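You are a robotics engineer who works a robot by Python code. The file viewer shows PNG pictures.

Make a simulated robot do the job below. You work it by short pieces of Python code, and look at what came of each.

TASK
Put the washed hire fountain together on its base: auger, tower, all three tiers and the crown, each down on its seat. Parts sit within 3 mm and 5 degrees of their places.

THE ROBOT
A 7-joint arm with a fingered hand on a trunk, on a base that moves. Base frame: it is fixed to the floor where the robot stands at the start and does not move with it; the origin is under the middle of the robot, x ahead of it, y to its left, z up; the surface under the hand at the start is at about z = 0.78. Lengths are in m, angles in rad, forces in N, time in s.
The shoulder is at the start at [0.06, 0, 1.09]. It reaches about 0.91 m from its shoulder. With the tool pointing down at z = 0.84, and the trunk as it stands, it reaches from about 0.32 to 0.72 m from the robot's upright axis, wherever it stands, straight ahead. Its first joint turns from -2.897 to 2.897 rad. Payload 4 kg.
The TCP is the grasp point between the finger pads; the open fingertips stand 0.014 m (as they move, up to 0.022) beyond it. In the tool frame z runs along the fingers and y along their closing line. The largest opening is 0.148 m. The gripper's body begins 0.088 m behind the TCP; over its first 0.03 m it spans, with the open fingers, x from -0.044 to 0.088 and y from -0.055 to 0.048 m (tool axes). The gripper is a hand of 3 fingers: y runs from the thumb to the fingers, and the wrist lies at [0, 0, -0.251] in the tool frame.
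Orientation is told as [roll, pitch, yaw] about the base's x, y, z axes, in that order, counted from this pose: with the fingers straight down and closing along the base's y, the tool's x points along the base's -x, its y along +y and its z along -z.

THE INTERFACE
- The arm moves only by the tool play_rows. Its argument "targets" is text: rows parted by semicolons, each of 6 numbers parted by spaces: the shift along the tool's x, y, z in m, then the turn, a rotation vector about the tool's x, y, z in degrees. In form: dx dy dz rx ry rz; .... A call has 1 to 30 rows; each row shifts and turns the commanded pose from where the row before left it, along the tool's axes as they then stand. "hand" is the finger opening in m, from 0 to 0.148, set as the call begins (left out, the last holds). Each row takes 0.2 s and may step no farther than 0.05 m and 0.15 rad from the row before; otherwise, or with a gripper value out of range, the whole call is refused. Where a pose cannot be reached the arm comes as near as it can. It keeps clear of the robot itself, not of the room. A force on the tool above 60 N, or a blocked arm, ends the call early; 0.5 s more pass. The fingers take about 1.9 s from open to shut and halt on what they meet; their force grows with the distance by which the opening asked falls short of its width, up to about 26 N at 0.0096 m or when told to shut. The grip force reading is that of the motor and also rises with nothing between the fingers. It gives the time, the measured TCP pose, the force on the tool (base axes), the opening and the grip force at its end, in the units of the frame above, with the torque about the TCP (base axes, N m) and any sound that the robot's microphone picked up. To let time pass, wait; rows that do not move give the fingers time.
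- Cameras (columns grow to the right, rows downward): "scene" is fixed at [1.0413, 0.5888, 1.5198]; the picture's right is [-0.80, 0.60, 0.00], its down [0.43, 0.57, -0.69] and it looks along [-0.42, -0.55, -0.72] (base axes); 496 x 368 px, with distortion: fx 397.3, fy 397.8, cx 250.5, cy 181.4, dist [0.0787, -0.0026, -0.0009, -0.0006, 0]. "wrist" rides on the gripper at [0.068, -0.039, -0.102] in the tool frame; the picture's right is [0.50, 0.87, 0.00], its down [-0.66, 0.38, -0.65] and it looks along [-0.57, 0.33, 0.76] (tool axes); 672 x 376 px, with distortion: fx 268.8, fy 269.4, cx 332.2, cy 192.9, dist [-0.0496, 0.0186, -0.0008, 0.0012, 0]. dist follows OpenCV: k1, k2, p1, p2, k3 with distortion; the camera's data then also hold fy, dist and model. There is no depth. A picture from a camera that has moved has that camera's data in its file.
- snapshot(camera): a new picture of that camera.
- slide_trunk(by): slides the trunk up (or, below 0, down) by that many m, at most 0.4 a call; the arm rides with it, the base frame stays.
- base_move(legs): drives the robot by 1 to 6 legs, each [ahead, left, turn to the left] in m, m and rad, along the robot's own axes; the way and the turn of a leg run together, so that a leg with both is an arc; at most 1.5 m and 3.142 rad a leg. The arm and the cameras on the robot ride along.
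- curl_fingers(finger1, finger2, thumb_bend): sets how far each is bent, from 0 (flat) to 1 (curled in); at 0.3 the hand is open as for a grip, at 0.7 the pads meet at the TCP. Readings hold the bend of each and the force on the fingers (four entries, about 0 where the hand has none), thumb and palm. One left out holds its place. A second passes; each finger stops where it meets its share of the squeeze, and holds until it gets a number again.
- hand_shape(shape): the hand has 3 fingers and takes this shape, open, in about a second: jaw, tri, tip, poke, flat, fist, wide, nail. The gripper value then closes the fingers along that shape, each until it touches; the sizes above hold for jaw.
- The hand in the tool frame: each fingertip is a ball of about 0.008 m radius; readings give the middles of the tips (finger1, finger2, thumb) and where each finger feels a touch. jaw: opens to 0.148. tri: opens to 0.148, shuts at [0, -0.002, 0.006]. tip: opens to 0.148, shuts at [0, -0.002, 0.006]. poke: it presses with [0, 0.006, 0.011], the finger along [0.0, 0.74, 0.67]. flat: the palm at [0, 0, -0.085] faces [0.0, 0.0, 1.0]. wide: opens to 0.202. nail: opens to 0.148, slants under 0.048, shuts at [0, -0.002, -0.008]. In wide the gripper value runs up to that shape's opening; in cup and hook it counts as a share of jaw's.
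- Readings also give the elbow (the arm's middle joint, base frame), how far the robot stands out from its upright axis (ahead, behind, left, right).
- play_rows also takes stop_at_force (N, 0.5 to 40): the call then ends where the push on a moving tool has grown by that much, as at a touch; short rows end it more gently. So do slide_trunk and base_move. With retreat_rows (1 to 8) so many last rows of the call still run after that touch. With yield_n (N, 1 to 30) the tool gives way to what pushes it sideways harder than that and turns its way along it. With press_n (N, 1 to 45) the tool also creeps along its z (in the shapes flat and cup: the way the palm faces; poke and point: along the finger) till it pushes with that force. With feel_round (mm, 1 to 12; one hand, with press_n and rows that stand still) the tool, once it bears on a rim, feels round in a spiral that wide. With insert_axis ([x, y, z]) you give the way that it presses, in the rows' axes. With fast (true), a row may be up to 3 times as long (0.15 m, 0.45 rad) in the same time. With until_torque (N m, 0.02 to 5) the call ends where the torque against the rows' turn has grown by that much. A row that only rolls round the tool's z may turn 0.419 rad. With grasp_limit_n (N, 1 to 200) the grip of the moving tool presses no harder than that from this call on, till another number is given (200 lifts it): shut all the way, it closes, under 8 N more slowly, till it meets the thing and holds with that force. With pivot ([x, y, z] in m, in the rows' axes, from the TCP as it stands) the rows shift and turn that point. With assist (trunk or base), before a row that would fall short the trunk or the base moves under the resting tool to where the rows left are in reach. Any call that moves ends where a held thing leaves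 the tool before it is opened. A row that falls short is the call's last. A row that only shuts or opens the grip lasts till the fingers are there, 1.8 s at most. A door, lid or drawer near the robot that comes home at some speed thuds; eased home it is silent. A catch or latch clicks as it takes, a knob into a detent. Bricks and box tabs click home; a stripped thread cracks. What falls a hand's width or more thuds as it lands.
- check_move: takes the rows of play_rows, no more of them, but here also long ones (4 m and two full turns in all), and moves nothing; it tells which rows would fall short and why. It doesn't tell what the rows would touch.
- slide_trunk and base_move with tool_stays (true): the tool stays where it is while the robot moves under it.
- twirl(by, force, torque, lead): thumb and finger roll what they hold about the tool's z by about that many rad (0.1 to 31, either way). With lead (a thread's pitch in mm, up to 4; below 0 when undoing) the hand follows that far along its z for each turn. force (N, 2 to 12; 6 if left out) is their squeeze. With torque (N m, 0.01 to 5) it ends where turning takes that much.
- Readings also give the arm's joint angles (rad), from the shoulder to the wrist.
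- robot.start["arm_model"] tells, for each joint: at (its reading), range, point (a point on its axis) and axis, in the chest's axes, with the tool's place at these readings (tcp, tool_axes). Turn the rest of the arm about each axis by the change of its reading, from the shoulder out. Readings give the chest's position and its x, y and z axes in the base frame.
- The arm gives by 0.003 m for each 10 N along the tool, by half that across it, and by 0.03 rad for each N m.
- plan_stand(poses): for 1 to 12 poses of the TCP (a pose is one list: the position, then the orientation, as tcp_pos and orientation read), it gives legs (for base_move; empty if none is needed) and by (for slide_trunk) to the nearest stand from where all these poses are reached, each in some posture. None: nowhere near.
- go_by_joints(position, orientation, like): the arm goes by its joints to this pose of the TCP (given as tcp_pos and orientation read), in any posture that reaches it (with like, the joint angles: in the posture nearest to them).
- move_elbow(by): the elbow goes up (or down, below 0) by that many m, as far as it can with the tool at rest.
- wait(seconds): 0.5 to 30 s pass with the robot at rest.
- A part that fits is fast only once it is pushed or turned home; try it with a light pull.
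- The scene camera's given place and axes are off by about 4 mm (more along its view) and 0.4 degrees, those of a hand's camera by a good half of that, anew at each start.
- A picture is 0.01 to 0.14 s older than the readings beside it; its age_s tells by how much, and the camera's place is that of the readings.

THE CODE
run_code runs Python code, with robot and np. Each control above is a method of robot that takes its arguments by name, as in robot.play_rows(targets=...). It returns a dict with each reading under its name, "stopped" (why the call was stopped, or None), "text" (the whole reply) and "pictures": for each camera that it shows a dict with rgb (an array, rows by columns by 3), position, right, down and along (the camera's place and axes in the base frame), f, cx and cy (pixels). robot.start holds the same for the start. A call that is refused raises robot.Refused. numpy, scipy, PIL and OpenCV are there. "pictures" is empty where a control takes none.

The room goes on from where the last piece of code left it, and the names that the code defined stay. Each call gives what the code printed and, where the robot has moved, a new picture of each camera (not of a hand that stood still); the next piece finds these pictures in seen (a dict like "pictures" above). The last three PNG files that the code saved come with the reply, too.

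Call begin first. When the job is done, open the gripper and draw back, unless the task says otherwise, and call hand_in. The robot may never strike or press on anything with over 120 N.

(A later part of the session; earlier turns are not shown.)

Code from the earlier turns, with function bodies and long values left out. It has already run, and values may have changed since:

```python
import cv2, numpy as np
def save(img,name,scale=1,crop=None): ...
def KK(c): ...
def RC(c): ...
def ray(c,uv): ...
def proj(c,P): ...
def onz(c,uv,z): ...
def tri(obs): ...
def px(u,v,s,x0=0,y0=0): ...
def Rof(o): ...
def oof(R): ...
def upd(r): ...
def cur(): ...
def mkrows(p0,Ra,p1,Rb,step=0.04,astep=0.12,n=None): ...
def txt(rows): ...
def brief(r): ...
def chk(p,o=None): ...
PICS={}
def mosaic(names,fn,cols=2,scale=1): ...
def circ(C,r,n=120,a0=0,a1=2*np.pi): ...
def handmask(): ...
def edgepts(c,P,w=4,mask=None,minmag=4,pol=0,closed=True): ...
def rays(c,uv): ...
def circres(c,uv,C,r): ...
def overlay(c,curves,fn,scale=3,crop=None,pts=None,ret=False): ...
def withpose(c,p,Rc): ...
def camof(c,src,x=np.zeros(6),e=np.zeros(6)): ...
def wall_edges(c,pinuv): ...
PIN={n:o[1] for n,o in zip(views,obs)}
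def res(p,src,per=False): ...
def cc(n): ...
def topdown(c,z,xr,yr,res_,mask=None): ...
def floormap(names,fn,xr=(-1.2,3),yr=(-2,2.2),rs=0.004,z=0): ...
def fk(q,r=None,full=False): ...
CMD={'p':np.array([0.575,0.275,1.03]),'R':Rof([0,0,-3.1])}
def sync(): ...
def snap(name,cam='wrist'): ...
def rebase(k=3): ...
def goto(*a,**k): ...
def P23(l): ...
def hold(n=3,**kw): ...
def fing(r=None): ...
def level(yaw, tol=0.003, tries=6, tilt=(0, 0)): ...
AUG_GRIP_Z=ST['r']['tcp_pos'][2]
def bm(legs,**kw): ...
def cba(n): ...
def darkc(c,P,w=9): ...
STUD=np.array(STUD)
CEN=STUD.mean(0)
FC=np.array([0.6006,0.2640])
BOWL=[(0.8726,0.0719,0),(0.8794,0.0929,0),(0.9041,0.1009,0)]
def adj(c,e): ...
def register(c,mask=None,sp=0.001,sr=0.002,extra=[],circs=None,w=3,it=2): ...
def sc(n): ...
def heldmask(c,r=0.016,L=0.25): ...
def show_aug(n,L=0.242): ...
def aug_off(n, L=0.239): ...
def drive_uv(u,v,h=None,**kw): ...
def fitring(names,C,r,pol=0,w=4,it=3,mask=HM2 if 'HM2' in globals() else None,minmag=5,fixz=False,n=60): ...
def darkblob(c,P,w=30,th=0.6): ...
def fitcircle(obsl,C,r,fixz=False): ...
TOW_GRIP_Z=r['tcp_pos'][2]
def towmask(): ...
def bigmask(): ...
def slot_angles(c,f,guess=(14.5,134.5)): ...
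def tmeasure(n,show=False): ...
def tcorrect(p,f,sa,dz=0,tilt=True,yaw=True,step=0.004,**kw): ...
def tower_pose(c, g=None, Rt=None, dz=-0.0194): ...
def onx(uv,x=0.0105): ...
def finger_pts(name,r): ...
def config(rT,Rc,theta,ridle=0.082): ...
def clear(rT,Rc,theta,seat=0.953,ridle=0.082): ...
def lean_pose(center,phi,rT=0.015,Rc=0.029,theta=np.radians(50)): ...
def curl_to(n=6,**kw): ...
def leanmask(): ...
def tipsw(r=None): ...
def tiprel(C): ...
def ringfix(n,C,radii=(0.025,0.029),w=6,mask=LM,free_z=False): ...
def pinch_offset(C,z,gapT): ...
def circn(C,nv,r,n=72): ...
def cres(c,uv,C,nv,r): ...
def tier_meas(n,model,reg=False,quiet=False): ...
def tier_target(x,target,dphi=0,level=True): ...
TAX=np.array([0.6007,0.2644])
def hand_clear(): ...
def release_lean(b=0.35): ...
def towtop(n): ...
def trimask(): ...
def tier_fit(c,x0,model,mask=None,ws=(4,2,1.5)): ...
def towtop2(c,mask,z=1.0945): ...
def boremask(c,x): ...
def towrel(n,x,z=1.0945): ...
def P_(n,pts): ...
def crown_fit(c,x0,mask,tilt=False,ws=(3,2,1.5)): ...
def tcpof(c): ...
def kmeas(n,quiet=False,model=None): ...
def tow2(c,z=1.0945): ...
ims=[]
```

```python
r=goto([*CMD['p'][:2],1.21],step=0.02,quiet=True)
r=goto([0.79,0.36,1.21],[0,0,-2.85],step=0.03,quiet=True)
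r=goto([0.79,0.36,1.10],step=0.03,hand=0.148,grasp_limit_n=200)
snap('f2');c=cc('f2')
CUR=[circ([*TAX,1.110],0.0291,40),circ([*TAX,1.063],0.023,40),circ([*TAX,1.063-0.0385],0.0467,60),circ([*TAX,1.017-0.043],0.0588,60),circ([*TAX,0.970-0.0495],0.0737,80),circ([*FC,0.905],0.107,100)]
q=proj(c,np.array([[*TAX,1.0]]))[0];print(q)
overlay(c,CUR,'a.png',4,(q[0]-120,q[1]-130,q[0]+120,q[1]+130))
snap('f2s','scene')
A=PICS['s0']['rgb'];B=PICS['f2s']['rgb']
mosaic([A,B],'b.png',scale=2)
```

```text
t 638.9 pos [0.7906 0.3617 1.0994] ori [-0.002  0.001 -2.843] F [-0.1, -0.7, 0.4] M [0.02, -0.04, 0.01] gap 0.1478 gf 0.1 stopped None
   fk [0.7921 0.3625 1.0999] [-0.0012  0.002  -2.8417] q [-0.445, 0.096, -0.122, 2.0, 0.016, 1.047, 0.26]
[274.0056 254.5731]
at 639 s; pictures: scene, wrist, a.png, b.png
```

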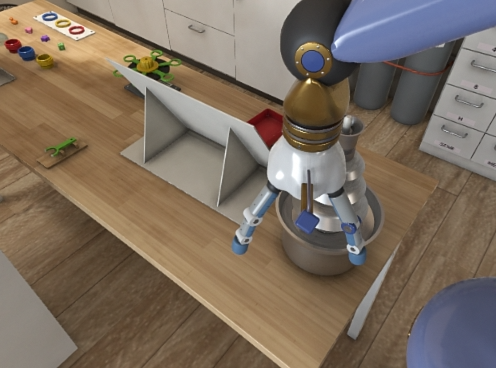

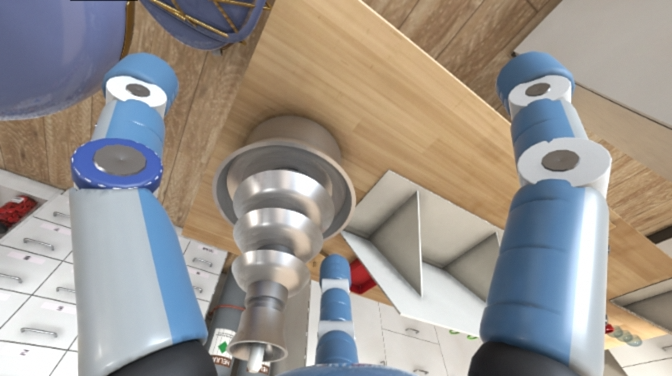

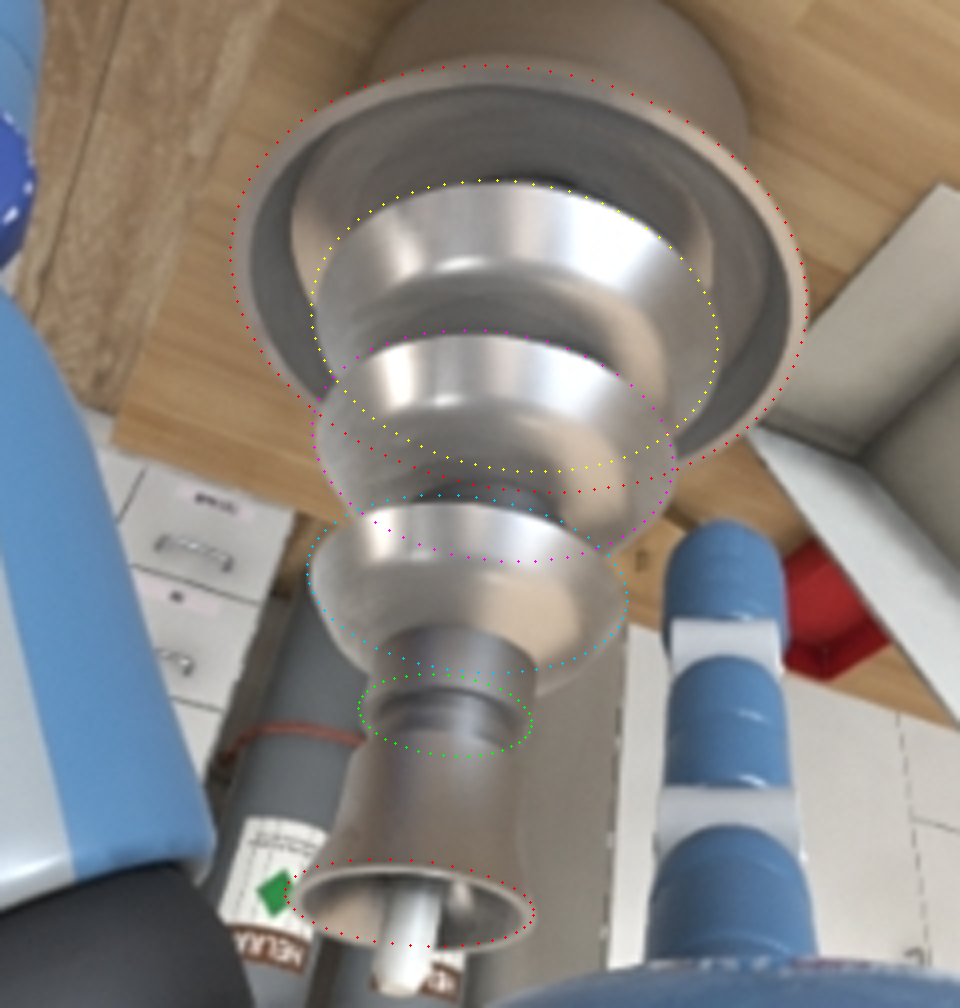

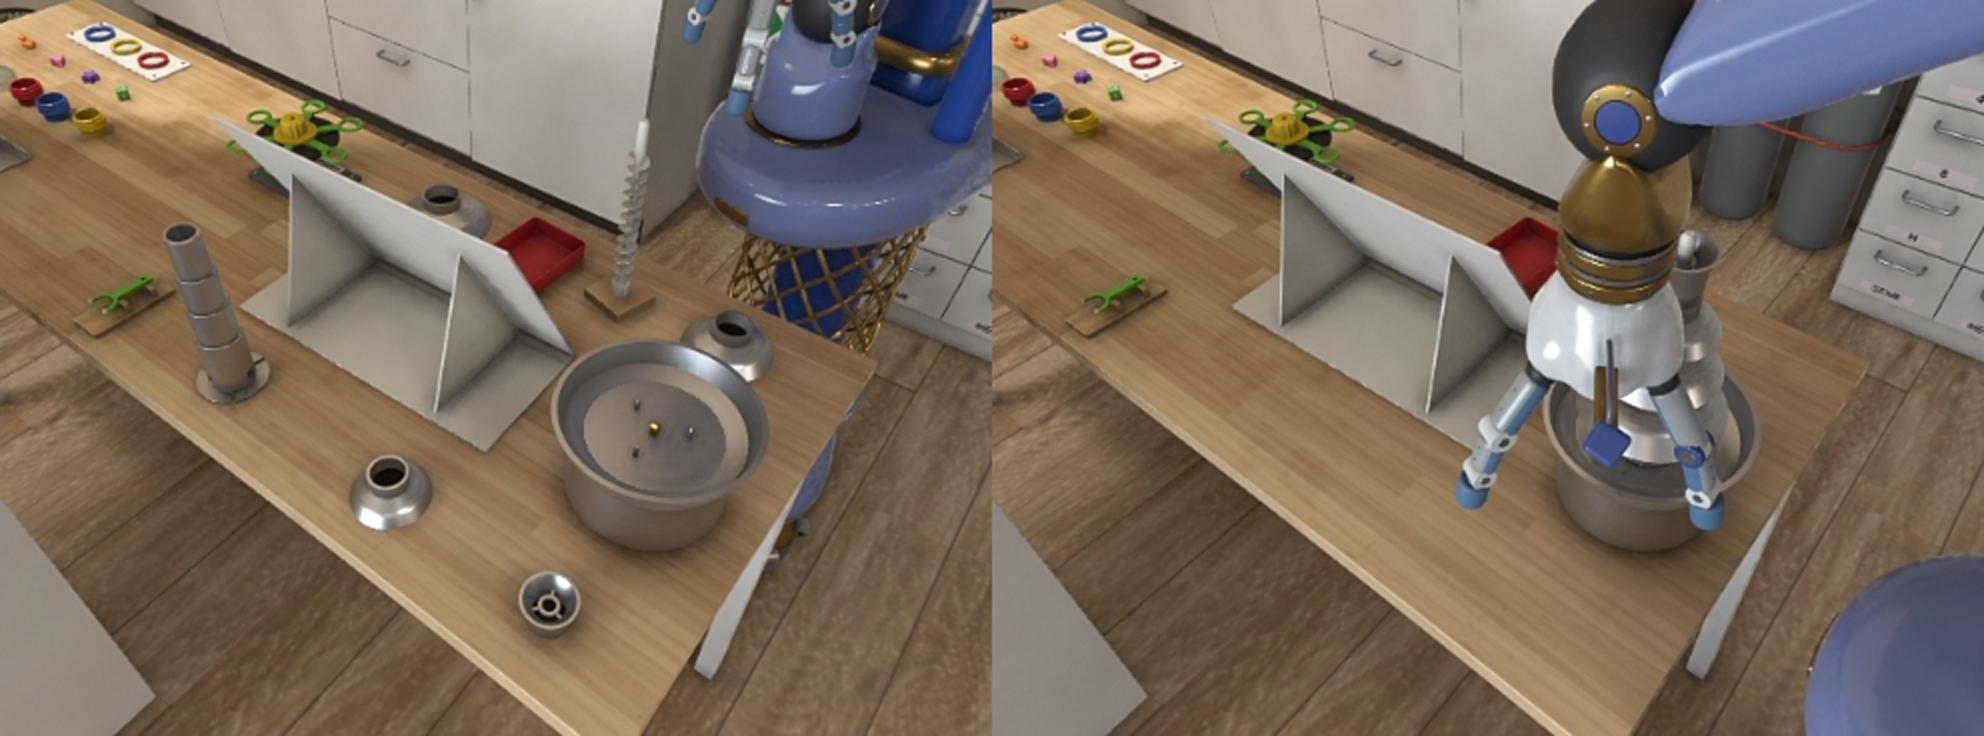

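```python
r=goto([0.80,0.34,1.20],step=0.03,quiet=True)
r=goto([0.81,0.16,1.20],[0,0,-2.5],step=0.03)
r=upd(robot.wait(seconds=2))
snap('f3s','scene')
B=PICS['f3s']['rgb']
overlay(sc('f3s'),[],'a.png',5,(260,100,400,285))
mosaic([PICS['s0']['rgb'],B],'b.png',scale=2)
```

```text
t 642.0 pos [0.811  0.1622 1.2002] ori [ 0.001  0.007 -2.494] F [-0.1, 0.3, -0.2] M [-0.02, -0.03, -0.02] gap 0.1478 gf 0.0 stopped None
   fk [0.8113 0.1628 1.2001] [-0.0005  0.0076 -2.493 ] q [-0.232, 0.651, -0.155, 0.867, 0.101, 1.632, -0.29]
at 644 s; pictures: scene, wrist, a.png, b.png
```

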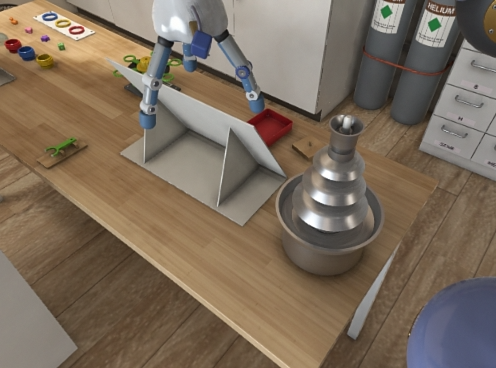

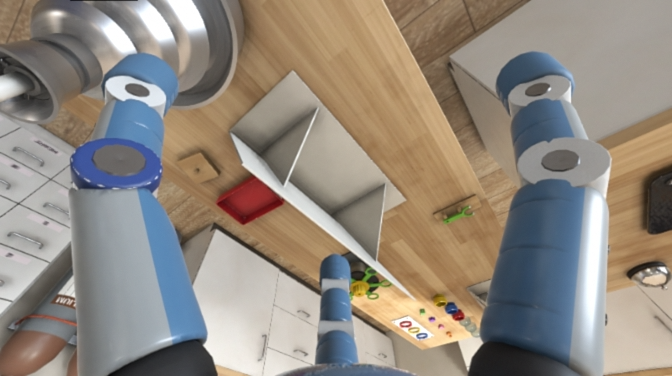

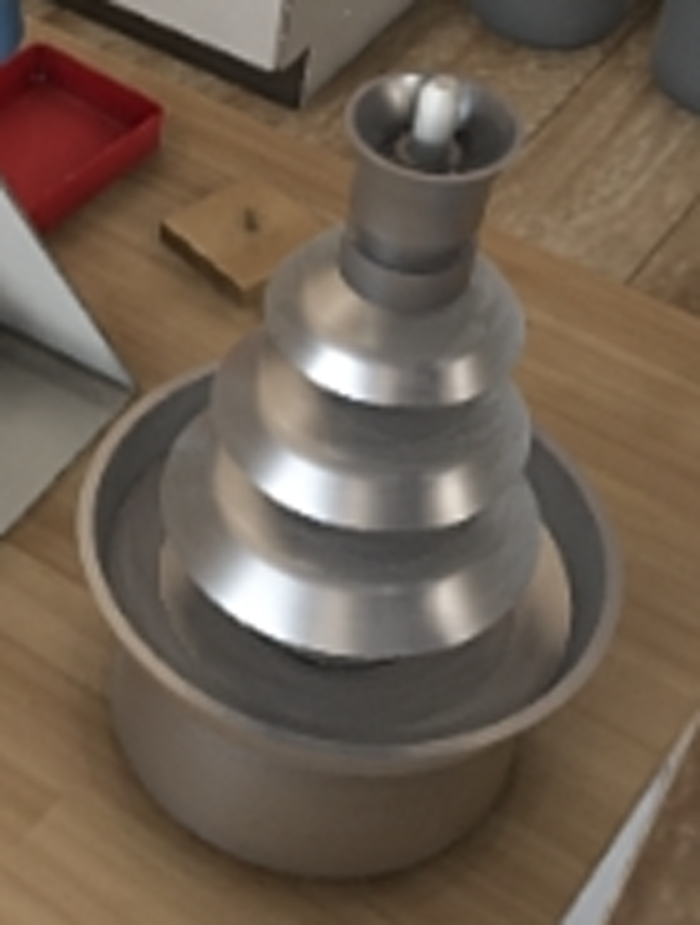

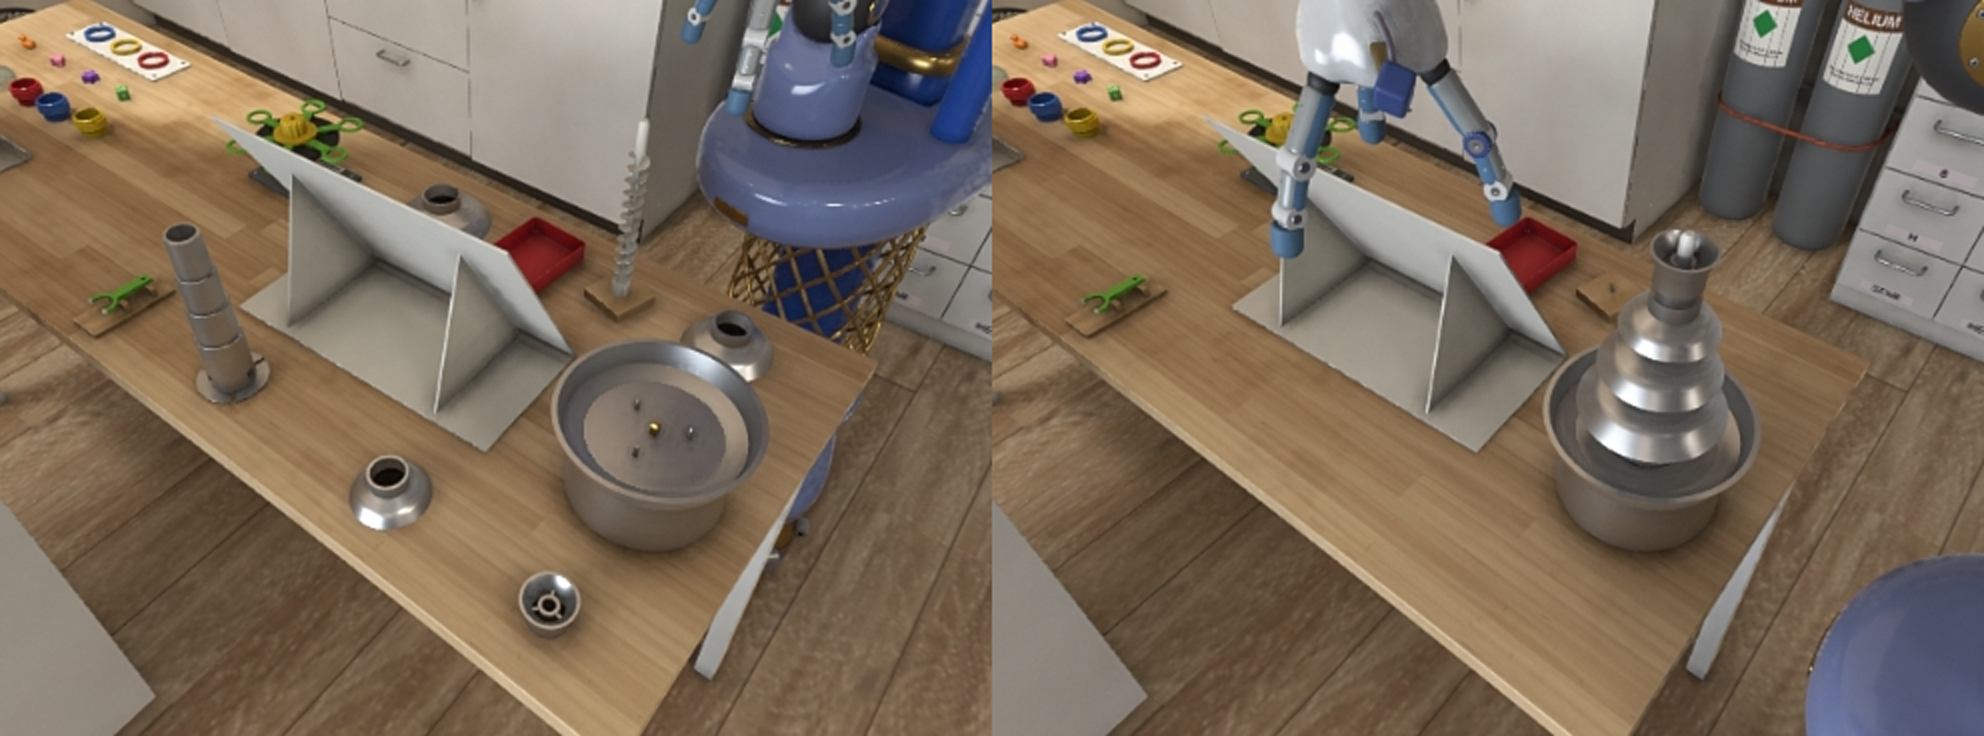

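Request:
hand_in()

```text
Handed in.
```

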